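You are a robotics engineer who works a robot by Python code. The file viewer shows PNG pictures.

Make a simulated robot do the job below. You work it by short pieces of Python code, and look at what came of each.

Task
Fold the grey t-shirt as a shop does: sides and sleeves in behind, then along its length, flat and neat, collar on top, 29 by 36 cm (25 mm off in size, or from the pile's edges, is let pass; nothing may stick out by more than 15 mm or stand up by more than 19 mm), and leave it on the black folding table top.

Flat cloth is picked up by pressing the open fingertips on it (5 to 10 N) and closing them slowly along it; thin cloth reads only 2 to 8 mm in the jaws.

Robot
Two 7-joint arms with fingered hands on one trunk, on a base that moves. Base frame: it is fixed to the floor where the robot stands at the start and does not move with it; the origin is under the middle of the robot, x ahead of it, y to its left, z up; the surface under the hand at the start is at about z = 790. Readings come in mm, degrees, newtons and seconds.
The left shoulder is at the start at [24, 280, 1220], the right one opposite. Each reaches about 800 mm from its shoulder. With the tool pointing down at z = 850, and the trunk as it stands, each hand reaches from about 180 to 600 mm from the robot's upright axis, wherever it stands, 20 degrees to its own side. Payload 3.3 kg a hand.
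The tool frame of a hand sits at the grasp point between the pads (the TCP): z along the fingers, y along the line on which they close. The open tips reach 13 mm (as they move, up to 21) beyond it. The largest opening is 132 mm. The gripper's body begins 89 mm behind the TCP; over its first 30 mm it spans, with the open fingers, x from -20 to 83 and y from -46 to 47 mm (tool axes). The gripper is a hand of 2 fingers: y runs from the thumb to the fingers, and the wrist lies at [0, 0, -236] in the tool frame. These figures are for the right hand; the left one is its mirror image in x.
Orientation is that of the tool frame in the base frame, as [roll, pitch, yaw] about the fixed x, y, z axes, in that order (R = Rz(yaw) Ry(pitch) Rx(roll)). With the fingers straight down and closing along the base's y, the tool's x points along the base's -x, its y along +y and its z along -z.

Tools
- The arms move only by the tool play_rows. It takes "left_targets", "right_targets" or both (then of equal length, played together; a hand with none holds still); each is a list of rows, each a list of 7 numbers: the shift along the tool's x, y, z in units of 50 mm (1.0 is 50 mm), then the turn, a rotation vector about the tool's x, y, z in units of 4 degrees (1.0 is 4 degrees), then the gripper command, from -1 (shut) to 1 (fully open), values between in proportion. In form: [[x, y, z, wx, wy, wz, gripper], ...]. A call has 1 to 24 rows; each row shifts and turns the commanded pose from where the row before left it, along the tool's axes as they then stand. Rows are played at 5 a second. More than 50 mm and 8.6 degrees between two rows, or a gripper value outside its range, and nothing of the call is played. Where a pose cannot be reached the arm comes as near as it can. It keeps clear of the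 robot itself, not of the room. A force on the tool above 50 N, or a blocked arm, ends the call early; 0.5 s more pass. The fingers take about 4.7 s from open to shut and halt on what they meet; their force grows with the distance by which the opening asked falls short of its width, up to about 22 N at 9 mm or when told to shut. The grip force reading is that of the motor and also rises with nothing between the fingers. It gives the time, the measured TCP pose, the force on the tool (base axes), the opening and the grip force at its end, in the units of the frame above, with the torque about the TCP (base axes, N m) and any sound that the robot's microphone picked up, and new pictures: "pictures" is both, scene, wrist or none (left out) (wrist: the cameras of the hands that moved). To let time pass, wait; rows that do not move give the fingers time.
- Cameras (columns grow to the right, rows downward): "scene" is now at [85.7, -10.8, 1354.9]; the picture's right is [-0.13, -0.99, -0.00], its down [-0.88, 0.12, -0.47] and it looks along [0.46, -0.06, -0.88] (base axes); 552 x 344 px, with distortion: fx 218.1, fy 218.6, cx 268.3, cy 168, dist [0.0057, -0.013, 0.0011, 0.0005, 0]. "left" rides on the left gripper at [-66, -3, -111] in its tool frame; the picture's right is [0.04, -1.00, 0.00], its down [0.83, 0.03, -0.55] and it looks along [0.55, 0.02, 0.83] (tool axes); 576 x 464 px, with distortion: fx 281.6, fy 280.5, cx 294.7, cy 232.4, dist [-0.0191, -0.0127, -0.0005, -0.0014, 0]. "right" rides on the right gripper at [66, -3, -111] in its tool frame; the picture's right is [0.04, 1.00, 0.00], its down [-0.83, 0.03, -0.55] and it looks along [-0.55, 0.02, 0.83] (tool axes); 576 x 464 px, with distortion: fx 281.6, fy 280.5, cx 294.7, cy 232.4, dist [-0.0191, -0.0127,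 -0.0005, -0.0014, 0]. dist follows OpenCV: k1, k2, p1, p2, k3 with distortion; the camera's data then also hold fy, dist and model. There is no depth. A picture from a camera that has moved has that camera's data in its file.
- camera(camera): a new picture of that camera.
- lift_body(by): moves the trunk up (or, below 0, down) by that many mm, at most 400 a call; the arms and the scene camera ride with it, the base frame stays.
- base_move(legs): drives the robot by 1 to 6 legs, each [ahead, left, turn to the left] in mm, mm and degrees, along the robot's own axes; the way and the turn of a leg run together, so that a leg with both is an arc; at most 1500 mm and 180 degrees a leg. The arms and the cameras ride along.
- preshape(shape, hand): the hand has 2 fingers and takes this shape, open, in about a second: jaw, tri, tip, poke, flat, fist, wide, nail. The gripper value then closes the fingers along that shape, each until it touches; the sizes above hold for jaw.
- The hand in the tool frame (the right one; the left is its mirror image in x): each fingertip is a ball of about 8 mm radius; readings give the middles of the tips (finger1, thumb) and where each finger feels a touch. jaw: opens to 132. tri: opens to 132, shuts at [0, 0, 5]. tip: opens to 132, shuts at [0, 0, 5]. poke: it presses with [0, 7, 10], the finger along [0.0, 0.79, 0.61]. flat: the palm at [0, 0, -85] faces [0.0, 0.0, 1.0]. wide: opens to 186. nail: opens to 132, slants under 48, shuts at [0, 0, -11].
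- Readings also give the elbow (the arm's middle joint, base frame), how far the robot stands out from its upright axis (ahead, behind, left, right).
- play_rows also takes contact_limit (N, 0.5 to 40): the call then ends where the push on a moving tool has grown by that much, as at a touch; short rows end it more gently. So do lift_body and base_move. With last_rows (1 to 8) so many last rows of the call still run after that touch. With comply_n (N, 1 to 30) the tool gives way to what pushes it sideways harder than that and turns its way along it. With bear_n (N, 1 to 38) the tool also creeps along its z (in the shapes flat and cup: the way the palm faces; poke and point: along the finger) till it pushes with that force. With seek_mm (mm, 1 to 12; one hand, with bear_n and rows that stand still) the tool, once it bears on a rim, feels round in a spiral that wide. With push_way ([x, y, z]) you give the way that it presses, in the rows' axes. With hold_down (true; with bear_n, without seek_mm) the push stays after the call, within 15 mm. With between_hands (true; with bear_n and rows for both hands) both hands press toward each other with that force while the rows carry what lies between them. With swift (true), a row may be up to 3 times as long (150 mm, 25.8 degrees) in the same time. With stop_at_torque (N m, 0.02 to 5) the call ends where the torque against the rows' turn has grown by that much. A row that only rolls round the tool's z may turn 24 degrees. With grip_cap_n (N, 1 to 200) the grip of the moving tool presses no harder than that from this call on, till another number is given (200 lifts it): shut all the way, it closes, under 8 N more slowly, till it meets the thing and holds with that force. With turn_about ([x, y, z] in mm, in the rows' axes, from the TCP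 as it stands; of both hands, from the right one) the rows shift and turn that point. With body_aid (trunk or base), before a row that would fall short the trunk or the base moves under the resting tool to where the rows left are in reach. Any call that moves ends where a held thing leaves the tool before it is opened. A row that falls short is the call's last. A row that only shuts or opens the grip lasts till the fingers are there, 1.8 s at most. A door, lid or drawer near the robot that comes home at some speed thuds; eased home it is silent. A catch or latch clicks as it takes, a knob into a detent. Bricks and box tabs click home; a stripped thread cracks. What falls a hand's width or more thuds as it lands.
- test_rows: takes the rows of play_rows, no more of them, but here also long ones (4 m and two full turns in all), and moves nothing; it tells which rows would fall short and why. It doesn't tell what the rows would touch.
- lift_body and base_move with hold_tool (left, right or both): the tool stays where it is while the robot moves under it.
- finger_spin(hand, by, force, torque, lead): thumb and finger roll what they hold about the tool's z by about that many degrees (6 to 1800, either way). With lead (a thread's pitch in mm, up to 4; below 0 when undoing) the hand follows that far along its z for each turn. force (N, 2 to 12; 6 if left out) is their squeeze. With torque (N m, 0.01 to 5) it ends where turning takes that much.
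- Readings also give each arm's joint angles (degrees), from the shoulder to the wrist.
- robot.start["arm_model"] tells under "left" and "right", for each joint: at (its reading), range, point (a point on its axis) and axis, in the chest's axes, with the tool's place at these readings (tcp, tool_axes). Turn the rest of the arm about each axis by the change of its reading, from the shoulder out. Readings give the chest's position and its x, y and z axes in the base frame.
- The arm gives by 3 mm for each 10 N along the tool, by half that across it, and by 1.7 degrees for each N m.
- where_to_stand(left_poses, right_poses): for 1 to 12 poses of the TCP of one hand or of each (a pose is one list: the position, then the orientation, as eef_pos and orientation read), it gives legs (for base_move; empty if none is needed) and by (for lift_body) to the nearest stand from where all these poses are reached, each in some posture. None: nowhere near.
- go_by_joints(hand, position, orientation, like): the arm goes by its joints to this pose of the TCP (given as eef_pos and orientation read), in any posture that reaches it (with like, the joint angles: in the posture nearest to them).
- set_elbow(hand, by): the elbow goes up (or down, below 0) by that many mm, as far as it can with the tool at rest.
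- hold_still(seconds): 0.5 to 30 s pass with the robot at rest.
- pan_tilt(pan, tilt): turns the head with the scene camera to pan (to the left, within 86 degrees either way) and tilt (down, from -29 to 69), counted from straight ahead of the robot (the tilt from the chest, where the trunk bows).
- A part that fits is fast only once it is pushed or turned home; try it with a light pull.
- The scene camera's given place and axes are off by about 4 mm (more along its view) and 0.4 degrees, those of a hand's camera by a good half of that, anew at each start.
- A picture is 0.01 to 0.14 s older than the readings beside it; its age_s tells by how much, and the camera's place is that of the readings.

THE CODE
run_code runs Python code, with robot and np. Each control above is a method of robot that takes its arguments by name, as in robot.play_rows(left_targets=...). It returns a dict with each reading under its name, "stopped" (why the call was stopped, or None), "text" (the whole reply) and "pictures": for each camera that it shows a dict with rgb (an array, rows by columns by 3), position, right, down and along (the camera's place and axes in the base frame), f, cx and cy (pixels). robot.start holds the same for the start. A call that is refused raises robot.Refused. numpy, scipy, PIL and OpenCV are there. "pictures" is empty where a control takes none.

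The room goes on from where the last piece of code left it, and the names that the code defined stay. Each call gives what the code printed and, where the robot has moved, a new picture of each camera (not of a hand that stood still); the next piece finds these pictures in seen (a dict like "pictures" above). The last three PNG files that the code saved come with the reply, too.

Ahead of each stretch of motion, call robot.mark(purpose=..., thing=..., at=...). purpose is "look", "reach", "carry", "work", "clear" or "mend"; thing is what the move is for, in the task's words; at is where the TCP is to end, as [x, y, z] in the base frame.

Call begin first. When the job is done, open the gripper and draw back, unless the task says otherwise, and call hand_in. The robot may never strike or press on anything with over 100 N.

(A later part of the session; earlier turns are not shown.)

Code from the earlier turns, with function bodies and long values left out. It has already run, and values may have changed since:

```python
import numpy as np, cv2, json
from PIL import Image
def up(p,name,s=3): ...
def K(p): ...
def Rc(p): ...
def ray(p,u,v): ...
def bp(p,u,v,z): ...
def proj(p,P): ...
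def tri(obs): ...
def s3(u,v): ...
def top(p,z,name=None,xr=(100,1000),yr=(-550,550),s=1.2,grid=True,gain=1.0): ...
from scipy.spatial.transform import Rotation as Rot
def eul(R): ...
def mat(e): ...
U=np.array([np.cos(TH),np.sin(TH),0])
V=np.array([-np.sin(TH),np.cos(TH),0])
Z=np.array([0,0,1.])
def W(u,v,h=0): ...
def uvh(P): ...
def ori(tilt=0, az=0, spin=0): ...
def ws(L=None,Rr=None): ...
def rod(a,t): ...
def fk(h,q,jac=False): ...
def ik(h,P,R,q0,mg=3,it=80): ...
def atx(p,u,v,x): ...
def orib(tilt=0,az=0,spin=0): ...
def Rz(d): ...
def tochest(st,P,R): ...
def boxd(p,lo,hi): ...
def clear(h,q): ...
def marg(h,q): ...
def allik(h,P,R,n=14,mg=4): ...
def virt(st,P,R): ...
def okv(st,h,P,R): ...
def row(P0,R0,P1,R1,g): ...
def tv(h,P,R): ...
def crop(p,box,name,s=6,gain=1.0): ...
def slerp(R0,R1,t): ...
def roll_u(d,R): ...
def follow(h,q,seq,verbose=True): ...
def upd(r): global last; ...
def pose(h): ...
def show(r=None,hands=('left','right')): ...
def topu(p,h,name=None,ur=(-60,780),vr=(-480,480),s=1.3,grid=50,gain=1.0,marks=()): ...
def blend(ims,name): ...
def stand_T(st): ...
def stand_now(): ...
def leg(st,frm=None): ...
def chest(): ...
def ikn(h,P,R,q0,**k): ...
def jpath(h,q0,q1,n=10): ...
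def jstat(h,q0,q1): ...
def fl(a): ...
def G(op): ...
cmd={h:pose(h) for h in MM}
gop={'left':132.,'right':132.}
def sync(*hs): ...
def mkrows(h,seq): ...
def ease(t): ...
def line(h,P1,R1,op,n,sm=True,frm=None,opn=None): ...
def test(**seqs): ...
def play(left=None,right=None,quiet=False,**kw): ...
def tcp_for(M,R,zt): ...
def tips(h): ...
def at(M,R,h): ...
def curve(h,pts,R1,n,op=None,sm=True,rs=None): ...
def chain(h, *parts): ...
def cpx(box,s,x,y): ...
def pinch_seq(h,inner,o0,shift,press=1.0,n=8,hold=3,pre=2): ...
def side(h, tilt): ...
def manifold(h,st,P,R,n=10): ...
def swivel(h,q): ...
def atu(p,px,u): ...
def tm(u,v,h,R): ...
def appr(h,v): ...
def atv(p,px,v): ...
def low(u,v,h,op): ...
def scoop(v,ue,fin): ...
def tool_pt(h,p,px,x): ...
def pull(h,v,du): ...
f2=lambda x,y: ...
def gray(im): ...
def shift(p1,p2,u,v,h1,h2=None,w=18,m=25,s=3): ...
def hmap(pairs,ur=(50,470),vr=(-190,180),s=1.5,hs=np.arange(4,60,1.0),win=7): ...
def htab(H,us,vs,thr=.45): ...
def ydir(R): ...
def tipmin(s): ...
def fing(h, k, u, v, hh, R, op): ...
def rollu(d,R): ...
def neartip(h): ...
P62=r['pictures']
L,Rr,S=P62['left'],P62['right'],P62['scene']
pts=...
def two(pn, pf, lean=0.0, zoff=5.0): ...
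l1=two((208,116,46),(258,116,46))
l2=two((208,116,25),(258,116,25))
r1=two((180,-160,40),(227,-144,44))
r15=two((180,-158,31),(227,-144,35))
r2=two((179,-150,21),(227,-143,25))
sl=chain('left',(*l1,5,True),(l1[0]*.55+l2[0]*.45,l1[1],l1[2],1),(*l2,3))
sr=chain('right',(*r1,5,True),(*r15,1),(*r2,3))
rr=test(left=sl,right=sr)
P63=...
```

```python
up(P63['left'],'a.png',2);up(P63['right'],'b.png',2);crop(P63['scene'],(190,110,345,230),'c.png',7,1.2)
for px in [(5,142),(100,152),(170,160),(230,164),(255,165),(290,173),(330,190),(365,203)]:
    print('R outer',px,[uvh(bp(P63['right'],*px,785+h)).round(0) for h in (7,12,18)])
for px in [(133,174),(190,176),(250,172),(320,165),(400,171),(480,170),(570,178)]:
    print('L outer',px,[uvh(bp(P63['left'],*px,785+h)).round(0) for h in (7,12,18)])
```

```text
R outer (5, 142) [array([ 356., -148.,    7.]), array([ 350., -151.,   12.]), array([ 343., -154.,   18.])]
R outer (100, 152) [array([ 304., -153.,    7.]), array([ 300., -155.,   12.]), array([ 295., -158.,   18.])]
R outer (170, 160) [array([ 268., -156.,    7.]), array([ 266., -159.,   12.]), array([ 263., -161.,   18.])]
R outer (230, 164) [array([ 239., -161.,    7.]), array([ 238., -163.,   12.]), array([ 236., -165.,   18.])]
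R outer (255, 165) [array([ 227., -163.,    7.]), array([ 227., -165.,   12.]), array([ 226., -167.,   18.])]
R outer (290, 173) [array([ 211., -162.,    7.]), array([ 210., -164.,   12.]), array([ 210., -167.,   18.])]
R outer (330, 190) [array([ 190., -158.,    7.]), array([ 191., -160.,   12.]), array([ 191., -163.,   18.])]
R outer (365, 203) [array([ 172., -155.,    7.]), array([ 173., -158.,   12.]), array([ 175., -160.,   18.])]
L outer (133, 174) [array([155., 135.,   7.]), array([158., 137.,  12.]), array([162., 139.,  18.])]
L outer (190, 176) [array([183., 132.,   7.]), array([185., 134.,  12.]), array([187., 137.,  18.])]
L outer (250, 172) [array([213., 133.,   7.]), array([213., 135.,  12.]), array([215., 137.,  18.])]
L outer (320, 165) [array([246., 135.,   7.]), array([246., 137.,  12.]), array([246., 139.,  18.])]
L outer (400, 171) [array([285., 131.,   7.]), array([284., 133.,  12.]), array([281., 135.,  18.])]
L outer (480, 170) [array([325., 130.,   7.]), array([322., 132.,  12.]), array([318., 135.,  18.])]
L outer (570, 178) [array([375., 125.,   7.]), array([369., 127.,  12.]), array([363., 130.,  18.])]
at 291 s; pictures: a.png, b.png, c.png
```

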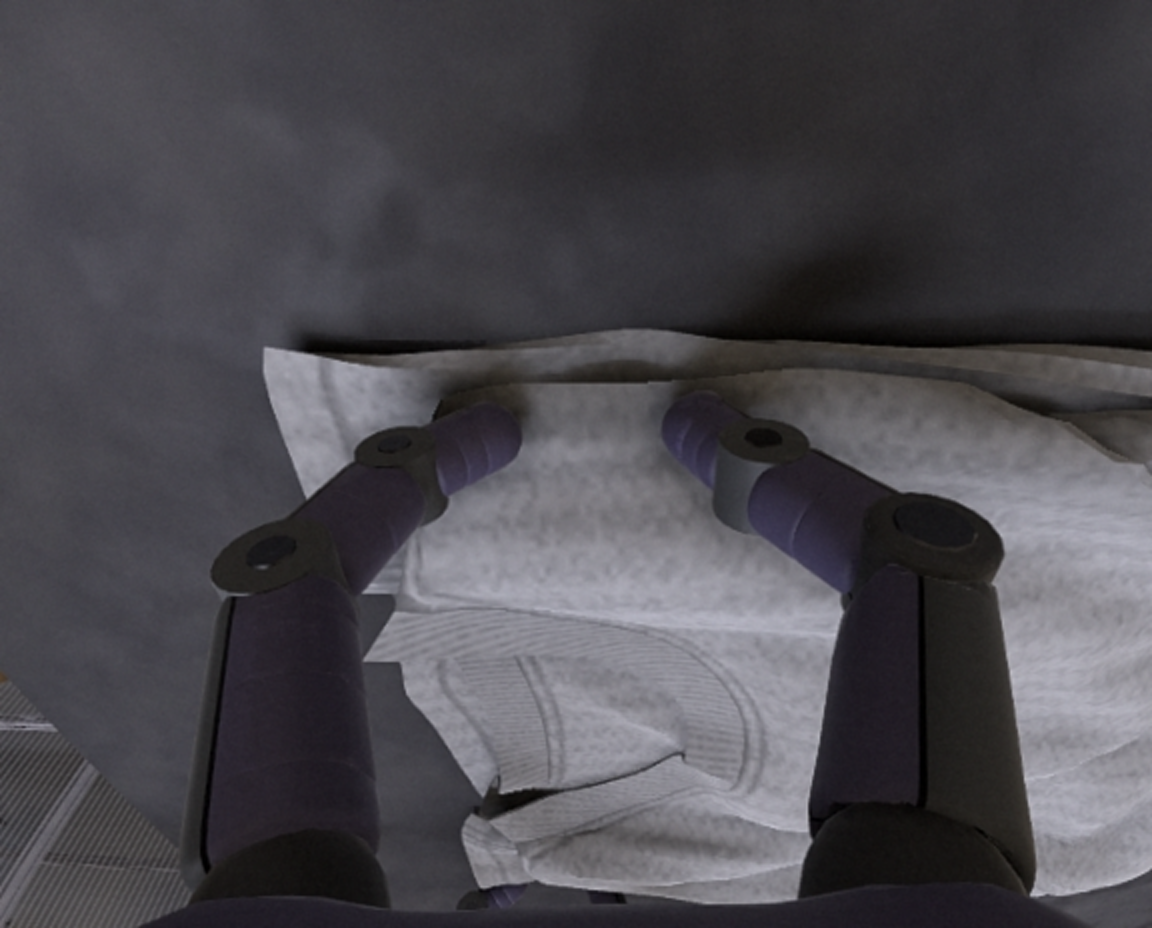

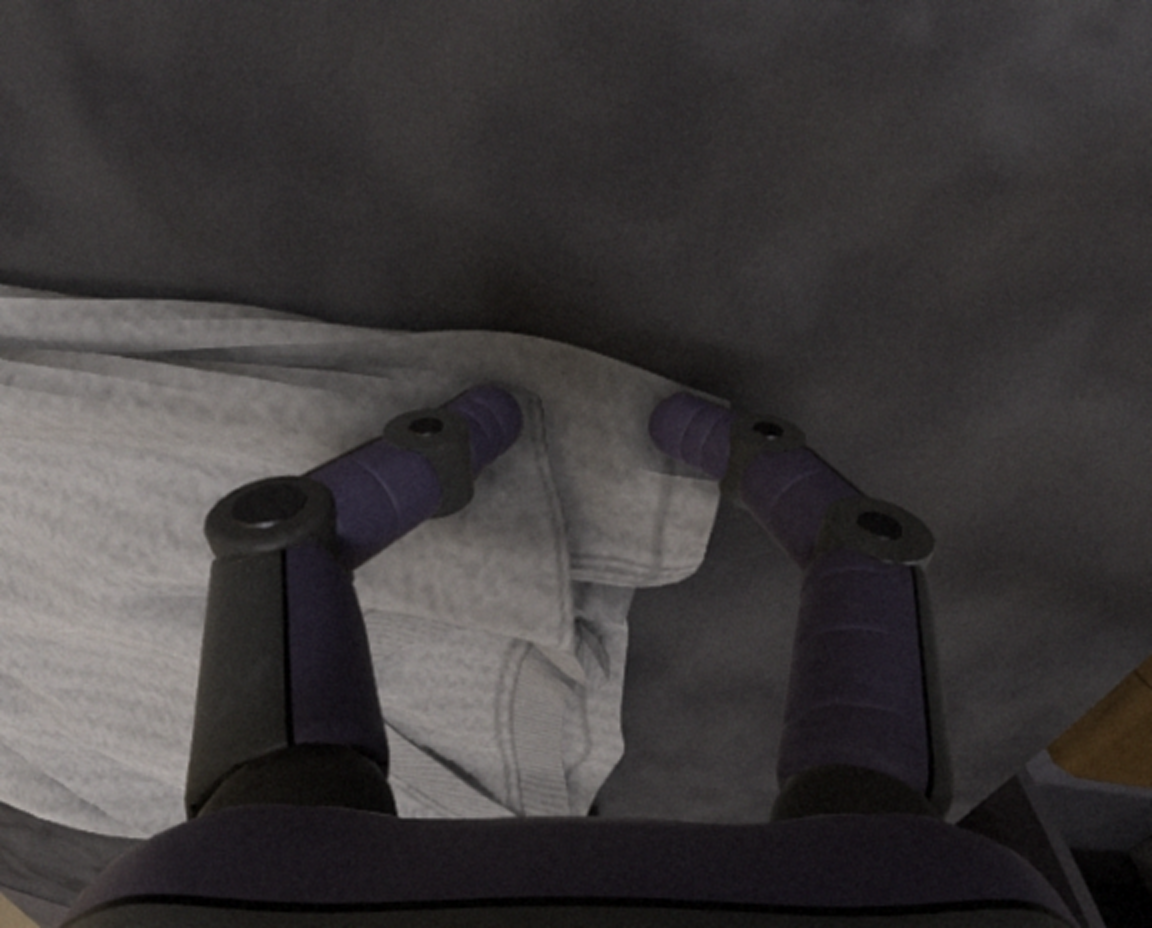

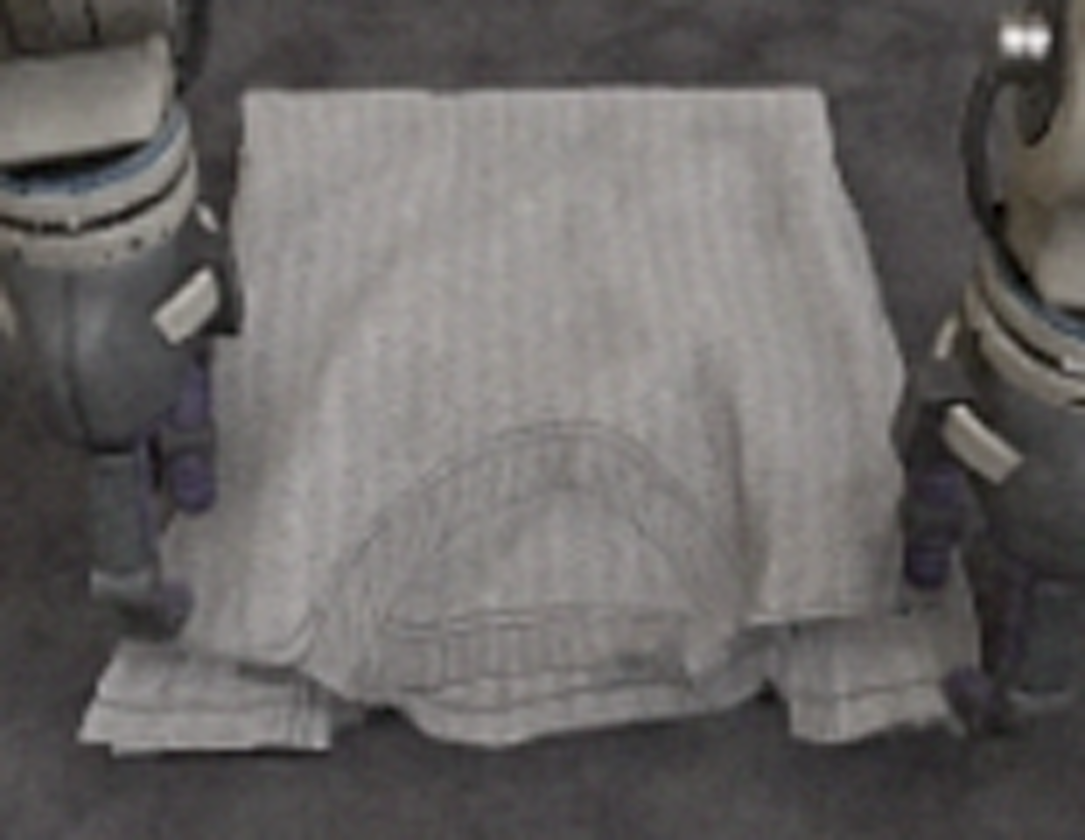

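```python
sync()
print(uvh(cmd['left'][0]),uvh(cmd['right'][0]))
lN=two((305,117,62),(355,115,64)); rN=two((277,-143,62),(327,-140,64))
def hop(h,N,n=6,rise=22):
    P,R=cmd[h]
    s=[(P+Z*rise*.4,R,gop[h]),(P+Z*rise,R,gop[h])]
    return s+line(h,N[0],N[1],N[2],n-2,sm=False,frm=s[-1])
sl=hop('left',lN);sr=hop('right',rN)
rr=test(left=sl,right=sr)
if 'every row' in rr['text']:
    r=play(left=sl,right=sr,pictures='both');P64=r['pictures']
    up(P64['left'],'a.png',2);up(P64['right'],'b.png',2);crop(P64['scene'],(190,110,345,230),'c.png',7,1.2)
```

```text
[233.  116.4  25.5] [ 203.8 -146.9   21.9]
left hand would fall short: row 6 (row 6: joint 3 at its end (1 is at the shoulder); short by 9.0 mm and 0.0 degrees; another posture of the arm reaches the last pose; with body_aid the robot looks for a place from which the rows are in reach)
left fingertips at the last pose, as now bent (base frame): [[523.0, 69.0, 841.0], [570.0, 58.0, 844.0]]
right fingertips at the last pose, as now bent (base frame): [[447.0, -181.0, 840.0], [494.0, -187.0, 843.0]]
at 291 s; pictures: scene
```

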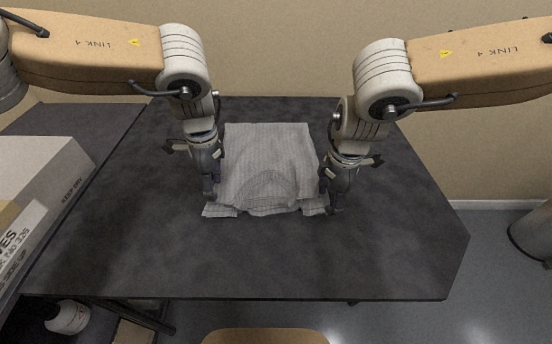

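```python
lN=two((215,117,66),(265,116,67)); rN=two((200,-144,66),(250,-142,67))
sl=hop('left',lN,4,20);sr=hop('right',rN,4,20)
rr=test(left=sl,right=sr)
if 'every row' in rr['text']:
    r=play(left=sl,right=sr,pictures='both');P64=r['pictures']
    up(P64['left'],'a.png',2);up(P64['right'],'b.png',2);crop(P64['scene'],(190,110,345,230),'c.png',7,1.2)
```

```text
every row is in reach
left fingertips at the last pose, as now bent (base frame): [[434.0, 86.0, 845.0], [482.0, 75.0, 847.0]]
right fingertips at the last pose, as now bent (base frame): [[371.0, -167.0, 844.0], [418.0, -174.0, 846.0]]
t 292.1 stopped None base [-19.3, 45.4, -10.8] chest [2.1, 40.9, 1078.1]
  left [239.9 116.2  66.2] ori [-179.1, 0.0, -101.9] F [0.3, -0.3, 0.2] open 33.1 gf 0.1 tips [[0.7, 24.5, 6.2], [0.4, -24.8, 4.9]] q [120.4, 3.1, -118.8, 76.7, -69.1, 30.6, -18.4]
  right [ 225.4 -143.    64.7] ori [-179.1, 0.0, -98.3] F [-0.4, 0.1, -0.7] open 32.9 gf 0.0 tips [[-0.5, 24.0, 5.0], [-0.6, -24.8, 4.9]] q [121.0, 7.6, -117.0, 84.6, -69.2, 27.6, -16.3]
at 292 s; pictures: scene, right, left, a.png, b.png, c.png
```

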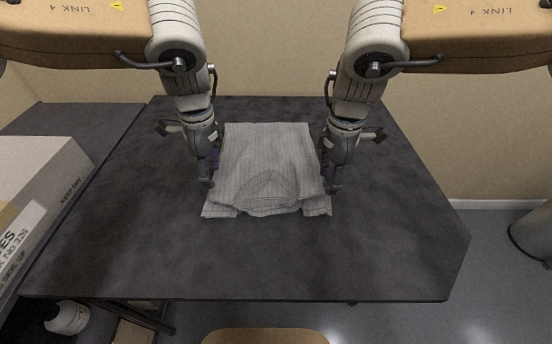

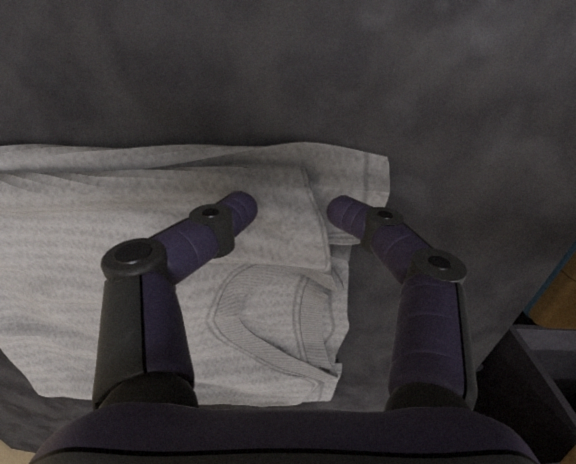

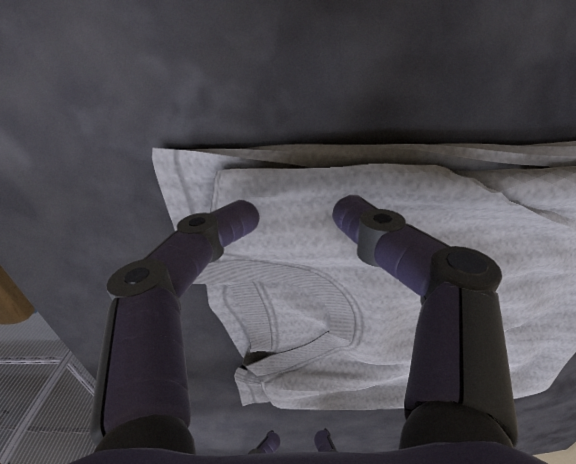

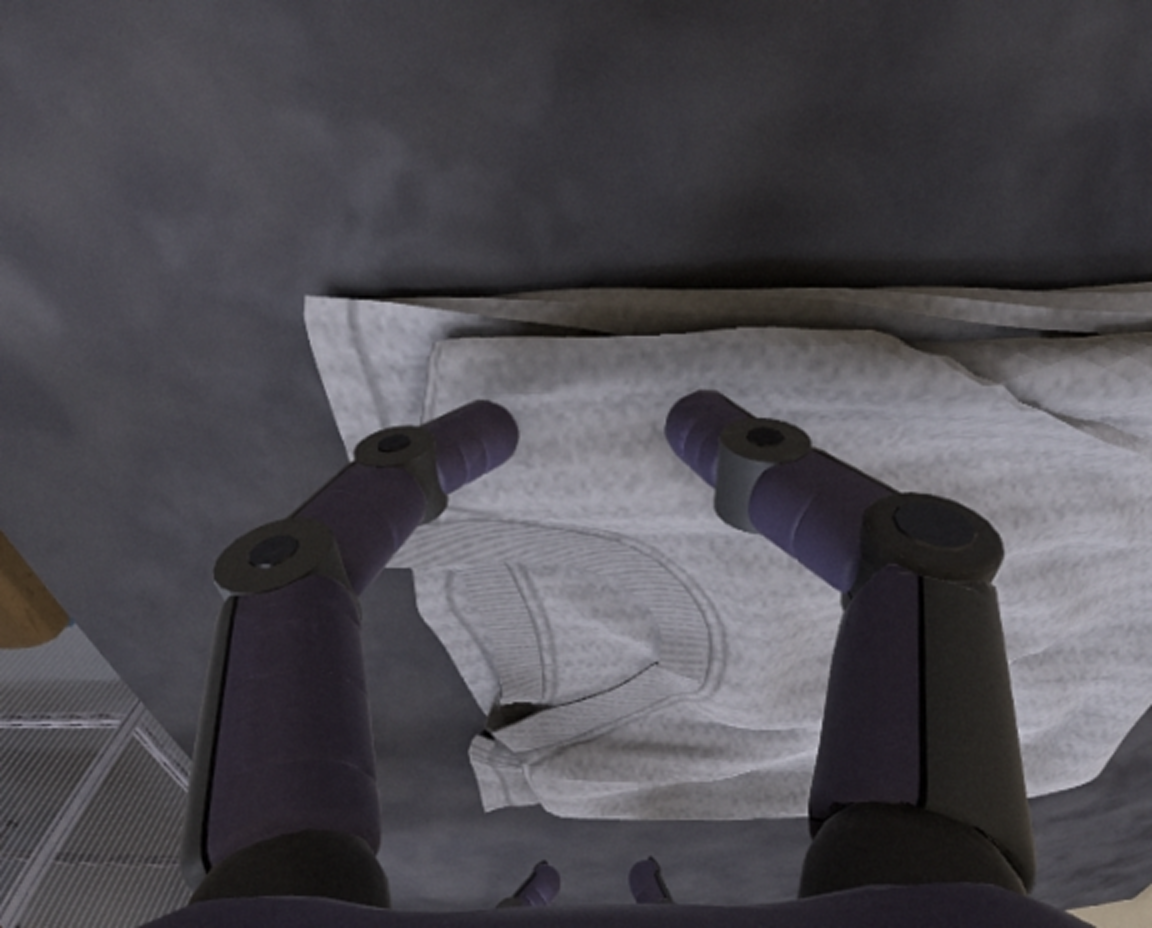

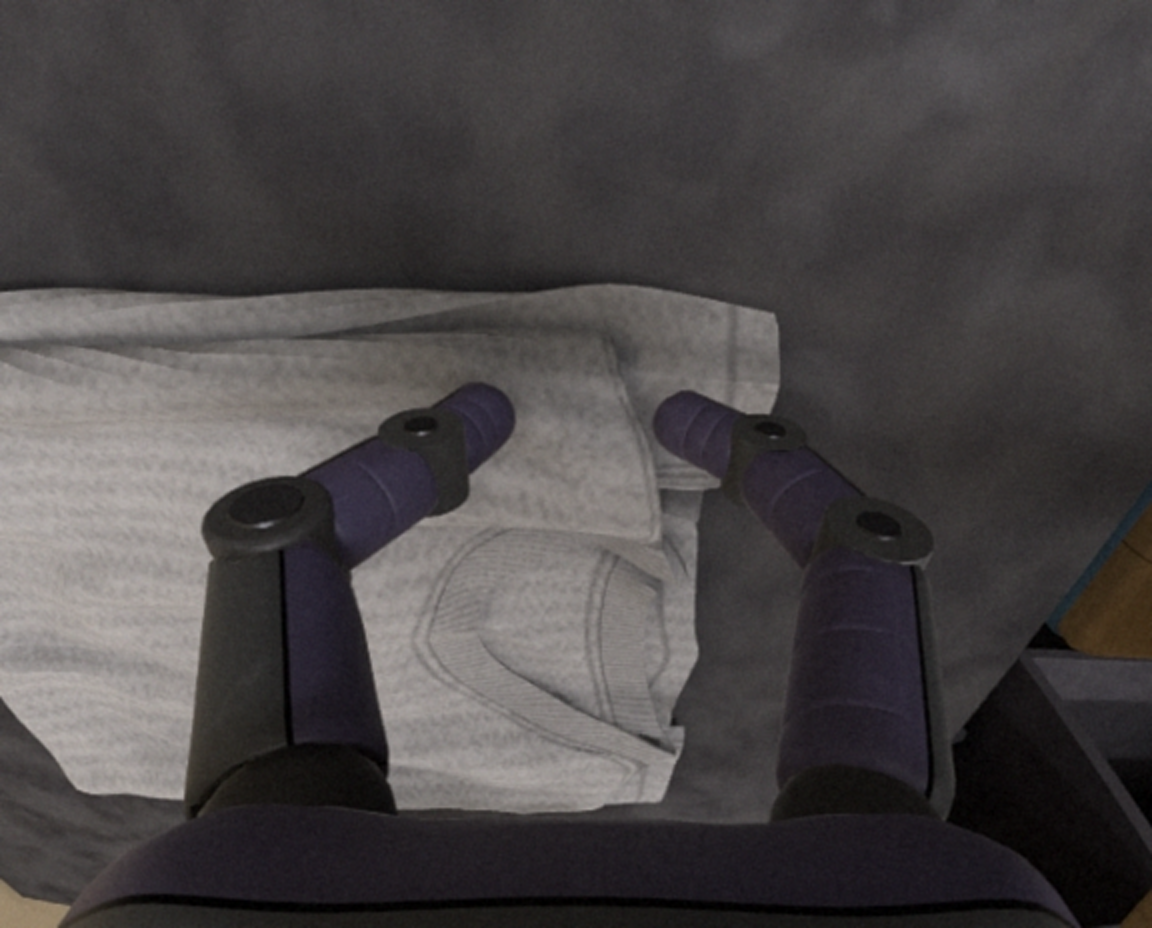

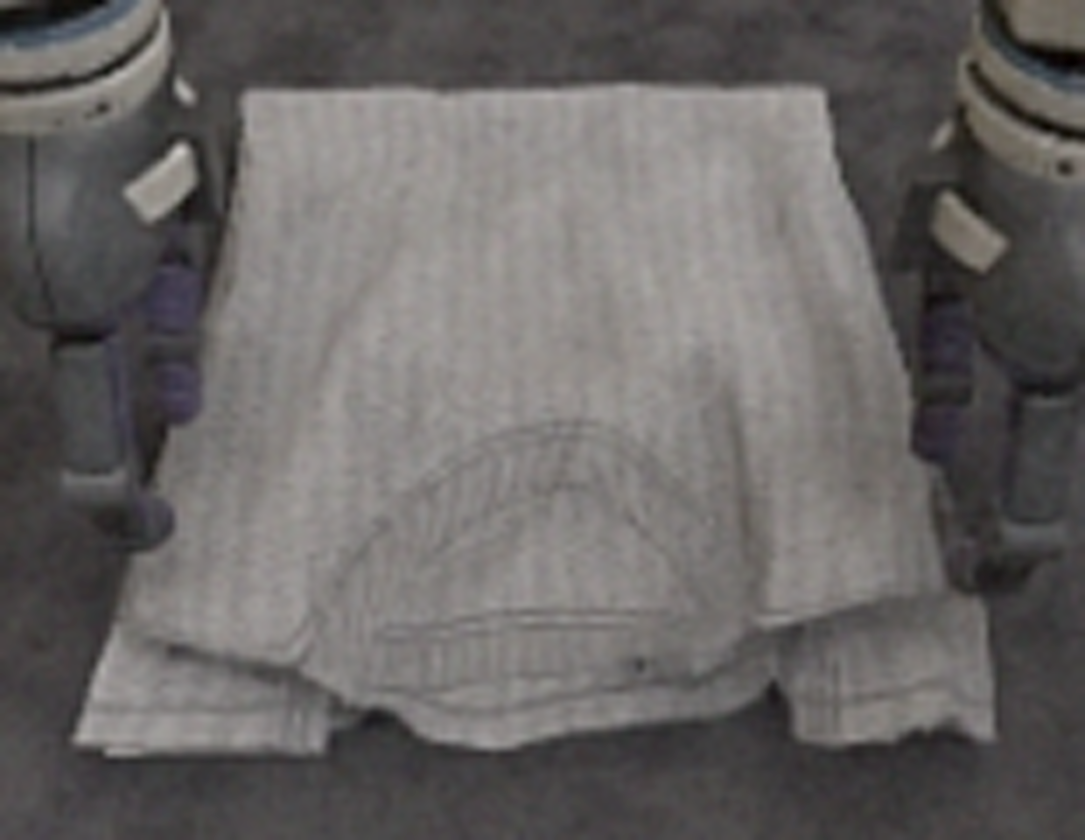

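```python
L,Rr,S=P64['left'],P64['right'],P64['scene']
pts={'hemL':((305,297),(660,802)),'hemR':((485,811),(776,313)),
'shL':((436,341),(603,808)),'shR':((541,806),(607,335)),'tipL':((385,567),(678,755)),'tipR':((488,732),(664,588)),'hempeak':((418,607),(697,655)),
'seamR':((523,763),(661,543)),'front neck':((657,662),(478,632))}
for k,(a,b) in pts.items():
    X,e=tri([(L,*f2(*a)),(Rr,*f2(*b))]);print(k,uvh(X).round(1),e)
crop(L,(180,230,400,420),'a.png',5,1.1);crop(Rr,(180,220,400,420),'b.png',5,1.1)
topu(S,22,'c.png',ur=(100,580),vr=(-240,240),s=2.2,gain=1.3)
```

```text
hemL [158.7 137.6   9.4] [array([ 2.1, -0.3]), array([0.9, 0.5])]
hemR [ 169.2 -161.    16.7] [array([ 4.1, -1.5]), array([8.4, 2.1])]
shL [195.8 125.1  19.8] [array([-1.1,  0.1]), array([-0.5, -0.2])]
shR [ 210.4 -150.7   21. ] [array([10.5, -0.8]), array([20.1,  4.2])]
tipL [166.   47.7  30.8] [array([ 2.2, -0.7]), array([1.5, 0.8])]
tipR [187.8 -59.9  29. ] [array([ 4.2, -1.2]), array([5.1, 1.7])]
hempeak [162.4   2.4   8. ] [array([ 2.1, -0.7]), array([1.9, 0.8])]
seamR [197.1 -85.1  31.8] [array([-0.1,  0.1]), array([-0.2, -0.1])]
front neck [261.8 -23.   23.6] [array([-0.5, -0. ]), array([-0.5, -0. ])]
at 292 s; pictures: a.png, b.png, c.png
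```

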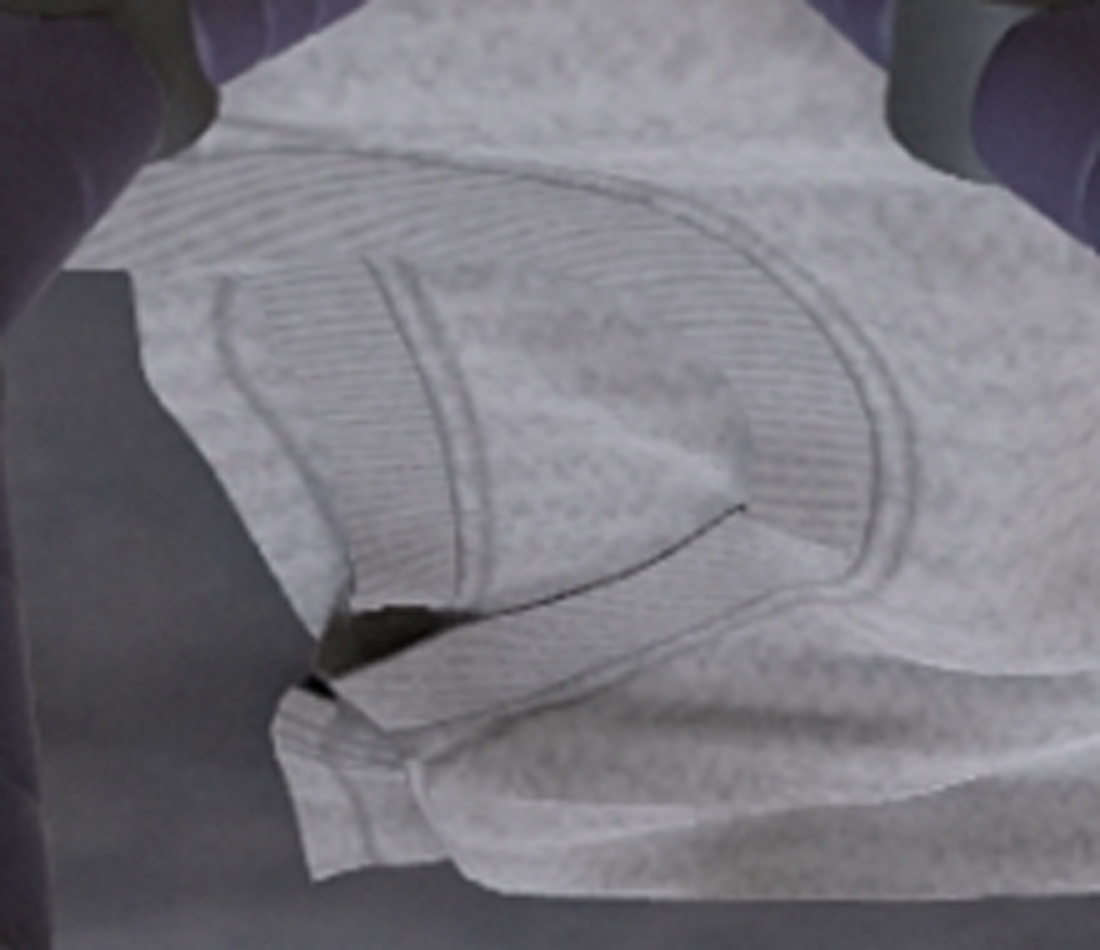

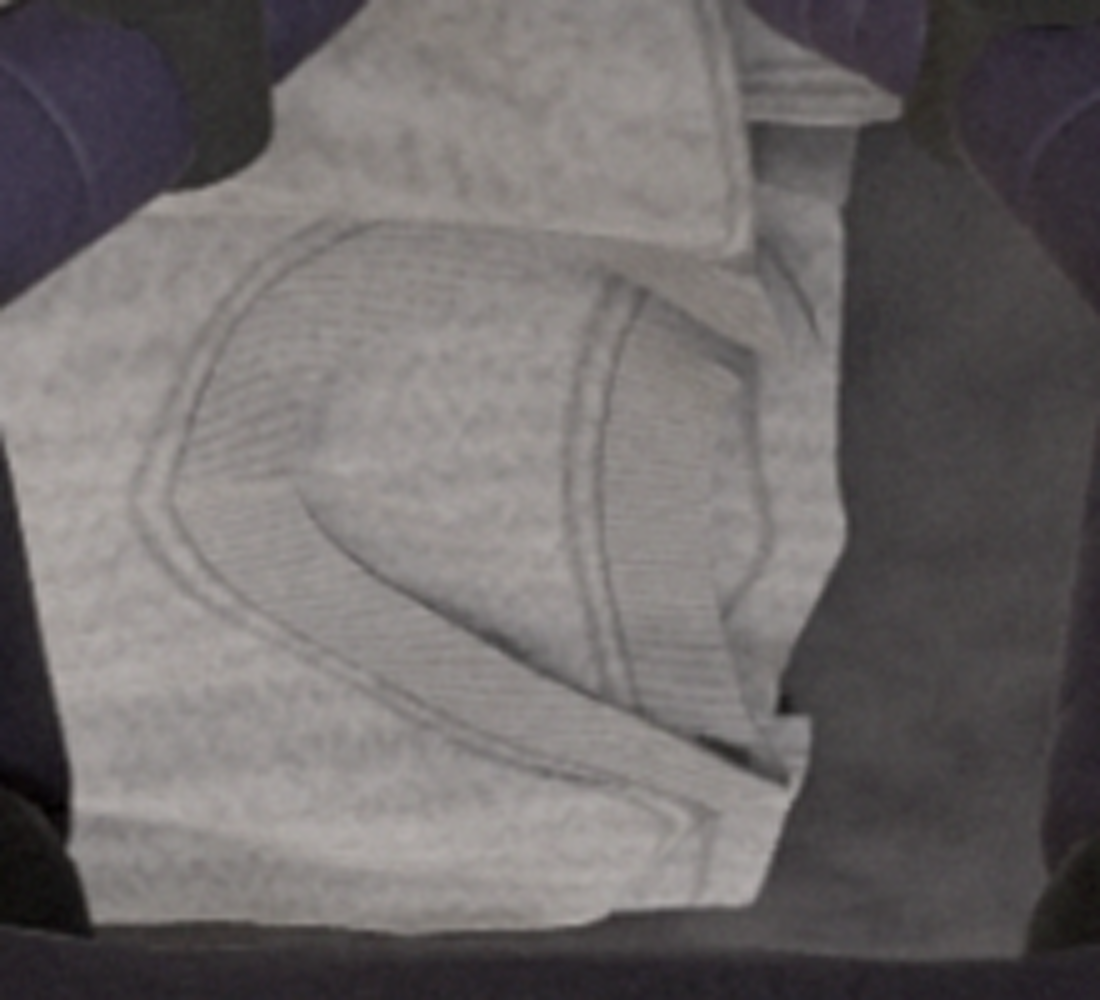

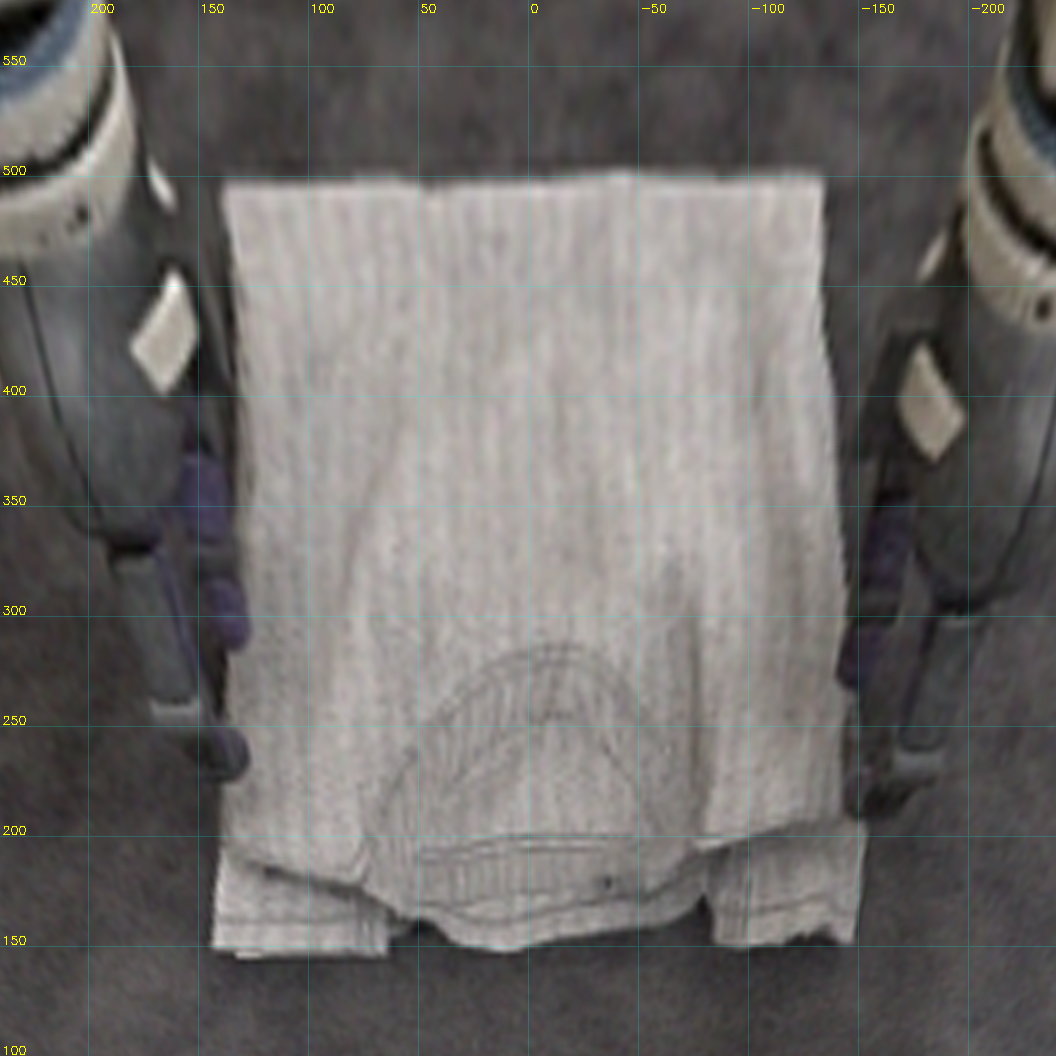

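```python
robot.mark(purpose='work',thing='grey t-shirt: press the side folds flat',at=fl(W(320,116,28)))
st=stand_now();print(st)
r=upd(robot.base_move(legs=[leg((-145,st[1],st[2],0))]));print(r['text'][:300]);sync();show();print(stand_now(),tips('left'),tips('right'))
```

```text
(np.float64(-221.65933349019247), np.float64(-8.671209643621948), np.float64(0.09999999999999964), -141.20000000000005)
clock: 293.7
left_eef_pos: [534.1, 66.5, 850.7]
left_orientation: [-179.2, 0.0, -101.8]
left_ft_force: [0.4, -0.1, 0.2]
left_ft_torque: [0.02, 0.06, 0.01]
left_opening: 33.1
left_grasp_force: 0.0
left_shape: jaw
left_fingertips: [[0.7, 24.5, 6.2], [0.4, -24.8, 4.9]]
left_joint angles: [120.3, 3.1, -
t 293.7 stopped None base [58.1, 28.3, -10.5] chest [78.8, 26.6, 1078.1]
  left [317.8 116.7  65.7] ori [-179.2, 0.0, -101.8] F [0.4, -0.1, 0.2] open 33.1 gf 0.0 tips [[0.7, 24.5, 6.2], [0.4, -24.8, 4.9]] q [120.3, 3.1, -118.8, 76.7, -69.1, 30.6, -18.4]
  right [ 303.4 -142.3   64.6] ori [-179.1, -0.1, -98.3] F [-0.1, 0.3, -0.7] open 32.9 gf 0.1 tips [[-0.5, 24.0, 5.0], [-0.6, -24.8, 4.9]] q [121.0, 7.5, -117.0, 84.6, -69.2, 27.6, -16.3]
(np.float64(-142.4221970523606), np.float64(-10.826716343313546), np.float64(0.40000000000000036), -141.20000000000005) [array([293.3, 116.4,  59.2]), array([342.6, 115.9,  61.1])] [array([ 279.5, -142.9,   59.2]), array([ 328.2, -140.6,   60.1])]
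at 294 s; pictures: scene, right, left
```

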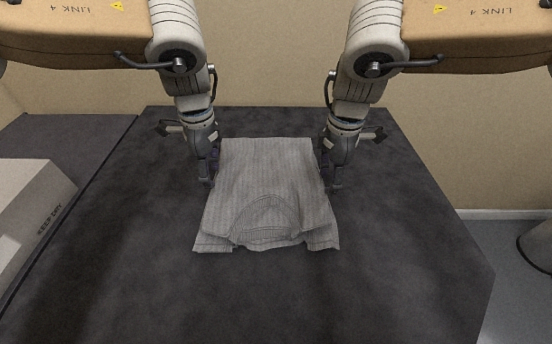

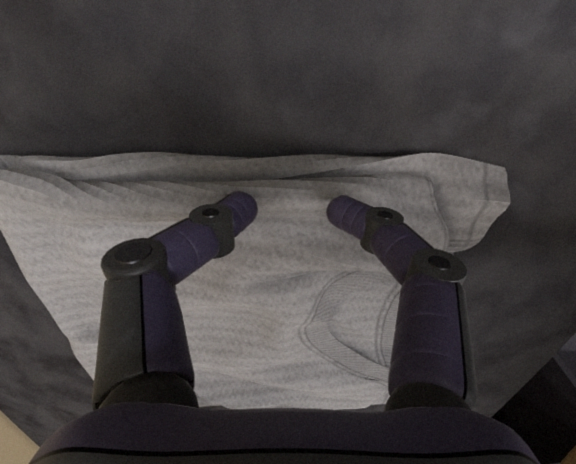

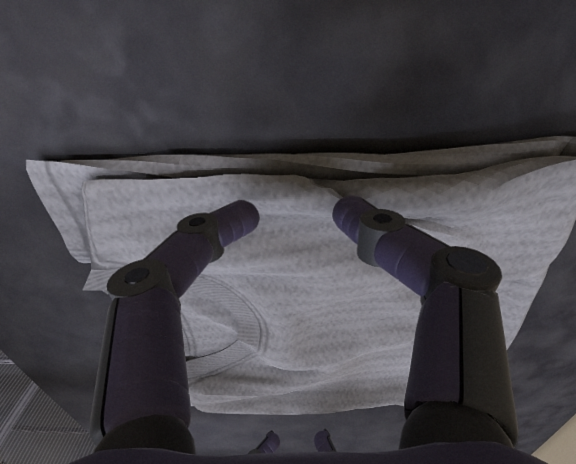

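```python
P65={k:seen[k] for k in seen}
from scipy.ndimage import gaussian_filter as gf_
def sweep(pairs,ur=(140,540),vr=(-190,170),hs=np.arange(2,56,1.),s=1.0,win=7,hp=(0.7,3.5)):
    tot=None;wt=None
    for a,b in pairs:
        vol=[];ws=[]
        for h in hs:
            A=topu(a,h,None,ur,vr,s,0).astype(np.float32);B=topu(b,h,None,ur,vr,s,0).astype(np.float32)
            ga,gb=A.mean(2),B.mean(2)
            m=cv2.erode(((ga>88)&(gb>88)).astype(np.uint8),np.ones((9,9),np.uint8)).astype(np.float32)
            fa=(cv2.GaussianBlur(ga,(0,0),hp[0])-cv2.GaussianBlur(ga,(0,0),hp[1]));fb=(cv2.GaussianBlur(gb,(0,0),hp[0])-cv2.GaussianBlur(gb,(0,0),hp[1]))
            fa=cv2.Sobel(fa,cv2.CV_32F,0,1)*m;fb=cv2.Sobel(fb,cv2.CV_32F,0,1)*m
            G=lambda x:cv2.GaussianBlur(x,(0,0),win)
            n=G(fa*fb)/np.sqrt(G(fa*fa)*G(fb*fb)+1e-3);w=G(m)
            vol.append(n*np.clip((w-.25)*3,0,1))
        vol=np.array(vol);tot=vol if tot is None else np.maximum(tot,vol)
    k=tot.argmax(0);return hs[k],tot.max(0)
def hshow(Hm,C,name,ur=(140,540),vr=(-190,170),thr=.45,sc=2.6,step=20):
    im=cv2.applyColorMap(np.clip((Hm-5)/40*255,0,255).astype(np.uint8),cv2.COLORMAP_JET)[:,:,::-1].copy();im[C<thr]=60
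    im=cv2.resize(im,None,fx=sc,fy=sc,interpolation=cv2.INTER_NEAREST)
    for u in range(ur[0]+10,ur[1],step):
        for v in range(vr[0]+10,vr[1],step):
            i,j=int(ur[1]-u),int(vr[1]-v)
            if C[i,j]>=thr: cv2.putText(im,str(int(Hm[i,j])),(int(j*sc)-9,int(i*sc)+4),0,.42,(0,0,0),1)
    for u in range(150,ur[1],50): cv2.putText(im,str(u),(0,int((ur[1]-u)*sc)),0,.45,(255,255,255),1)
    for v in range(-150,vr[1],50): cv2.putText(im,str(v),(int((vr[1]-v)*sc)-10,12),0,.45,(255,255,255),1)
    Image.fromarray(im).save(name)
Hm,C=sweep([(P64['left'],P65['left']),(P64['right'],P65['right'])]);hshow(Hm,C,'a.png')
up(P65['left'],'b.png',2);up(P65['right'],'c.png',2)
```

```text
at 294 s; pictures: a.png, b.png, c.png
```

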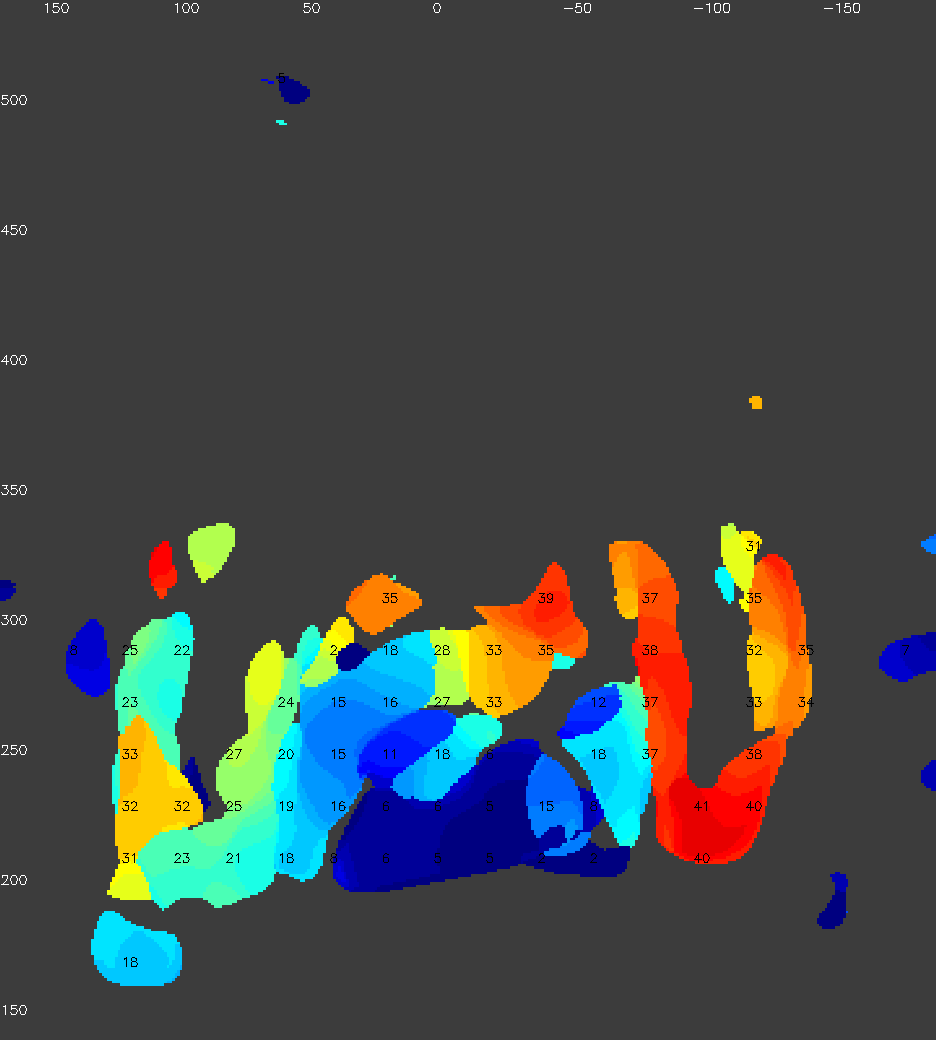

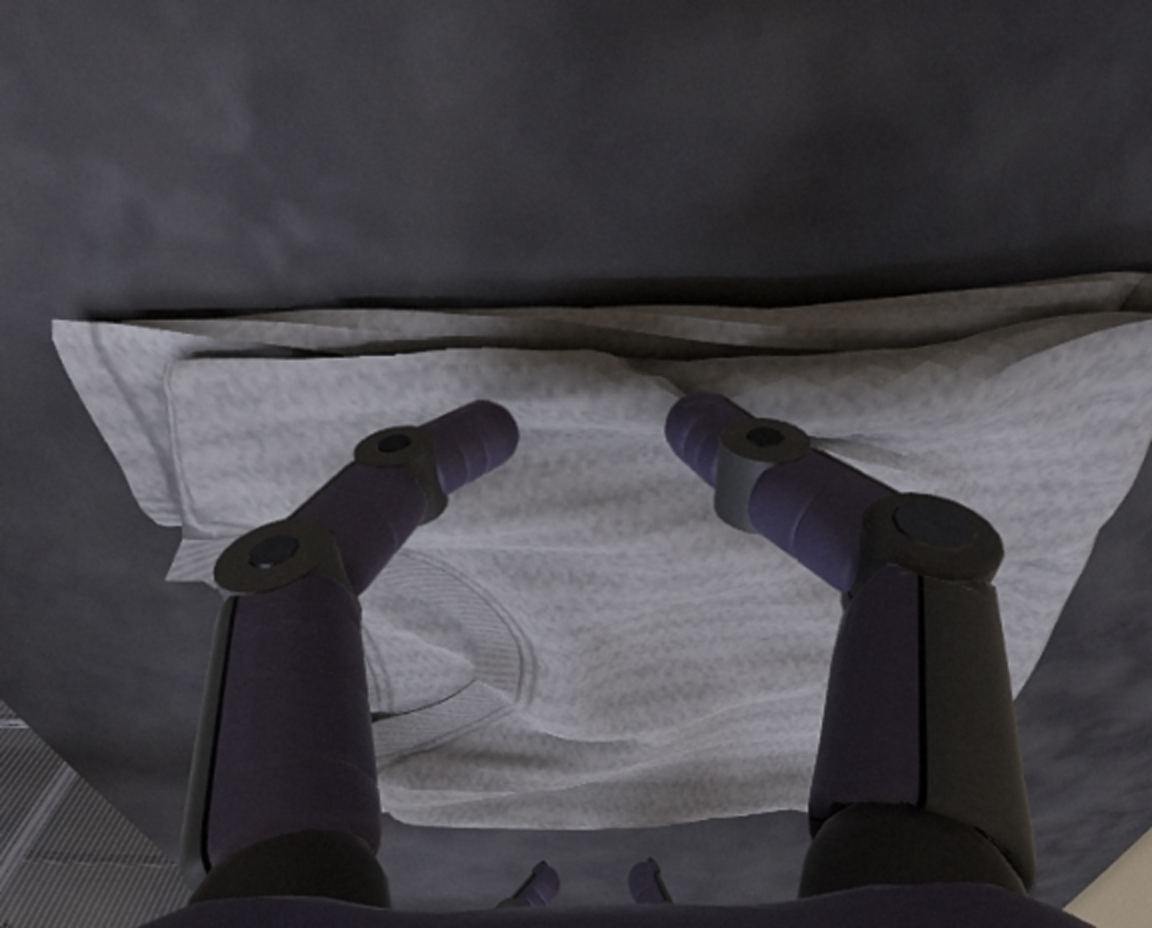

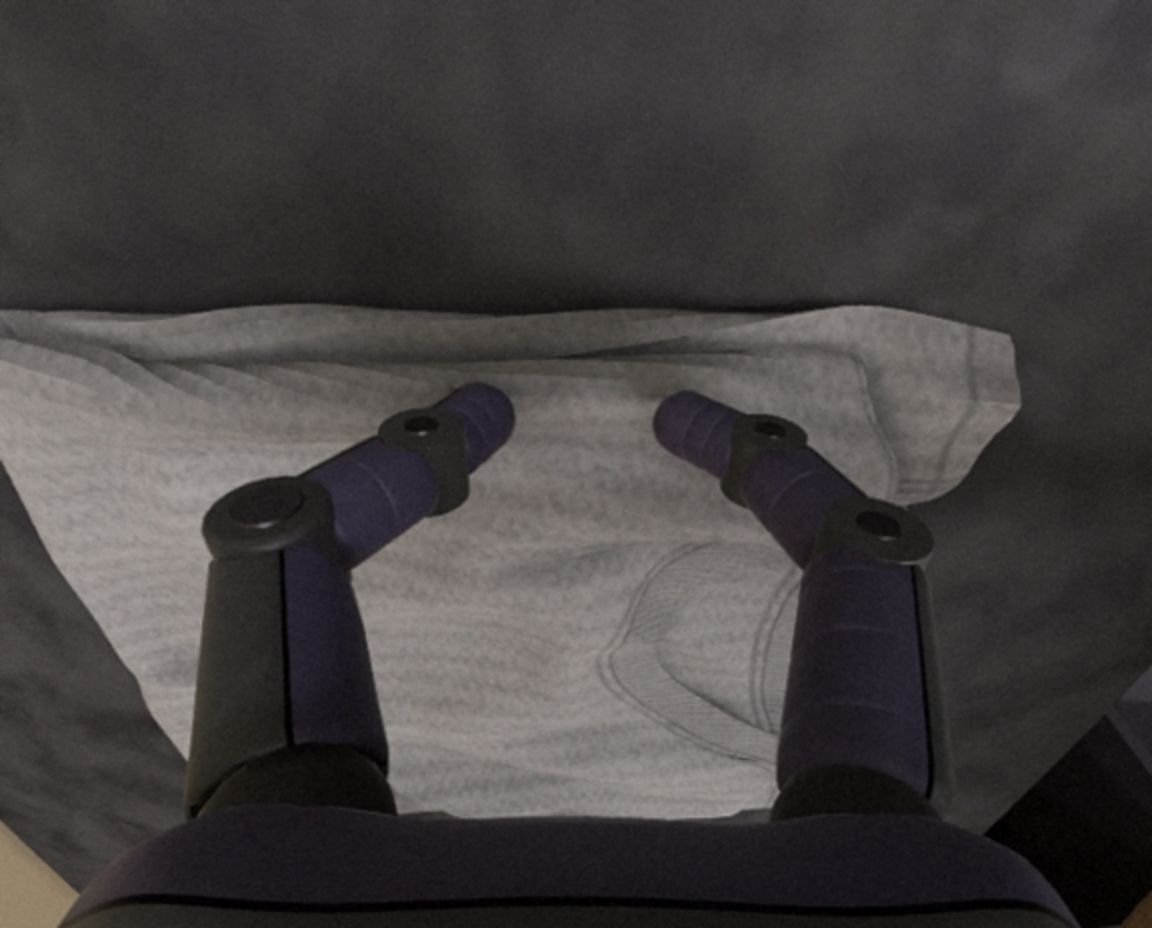

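```python
def moved(p,du,dv,dth,c=(300,0)):
    q=dict(p);Rm=Rot.from_euler('z',dth,degrees=True).as_matrix();C0=W(c[0],c[1],5)
    q['position']=C0+Rm@(np.array(p['position'])-C0)+U*du+V*dv
    for k in ('right','down','along'): q[k]=Rm@np.array(p[k])
    return q
def tabshift(a,b,ur,vr):
    A=topu(a,5,None,ur,vr,2,0).astype(np.float32).mean(2);B=topu(b,5,None,ur,vr,2,0).astype(np.float32).mean(2)
    f=lambda x:cv2.GaussianBlur(x,(0,0),2)-cv2.GaussianBlur(x,(0,0),14)
    A,B=f(A),f(B);m=16
    res=cv2.matchTemplate(A,B[m:-m,m:-m],cv2.TM_CCOEFF_NORMED);res=cv2.resize(res,None,fx=8,fy=8,interpolation=cv2.INTER_CUBIC)
    i,j=np.unravel_index(res.argmax(),res.shape);i=(i+.5)/8-.5-m;j=(j+.5)/8-.5-m
    return round(-i/2,2),round(-j/2,2),round(float(res.max()),2)
for ur in [(200,280),(280,360)]:
    print('L',ur,tabshift(P64['left'],P65['left'],ur,(160,205)),'R',tabshift(P64['right'],P65['right'],ur,(-230,-185)))
```

```text
L (200, 280) (np.float64(0.84), np.float64(-0.84), 0.65) R (np.float64(-2.59), np.float64(1.41), 0.6)
L (280, 360) (np.float64(1.28), np.float64(-3.72), 0.59) R (np.float64(-3.53), np.float64(1.59), 0.81)
at 294 s; pictures: none, as the robot has not moved
```

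```python
best={}
for h in ('left','right'):
    sc=[]
    for dv in (-3,-2,-1,0,1,2,3):
        Hm,C=sweep([(P64[h],moved(P65[h],1 if h=='left' else -2.8,dv,0))],hs=np.arange(4,48,2.),ur=(180,400))
        sc.append((dv,round(float(np.clip(C-.3,0,1).sum()))))
    print(h,sc);best[h]=max(sc,key=lambda x:x[1])[0]
ims=[]
for h,n in (('left','a.png'),('right','b.png')):
    Hm,C=sweep([(P64[h],moved(P65[h],1 if h=='left' else -2.8,best[h],0))],win=8,hs=np.arange(4,50,1.));hshow(Hm,C,n,thr=.3)
```

```text
left [(-3, 1434), (-2, 1781), (-1, 3280), (0, 5471), (1, 6065), (2, 4536), (3, 2452)]
right [(-3, 1769), (-2, 2411), (-1, 3777), (0, 4916), (1, 4751), (2, 3455), (3, 2243)]
at 294 s; pictures: a.png, b.png
```

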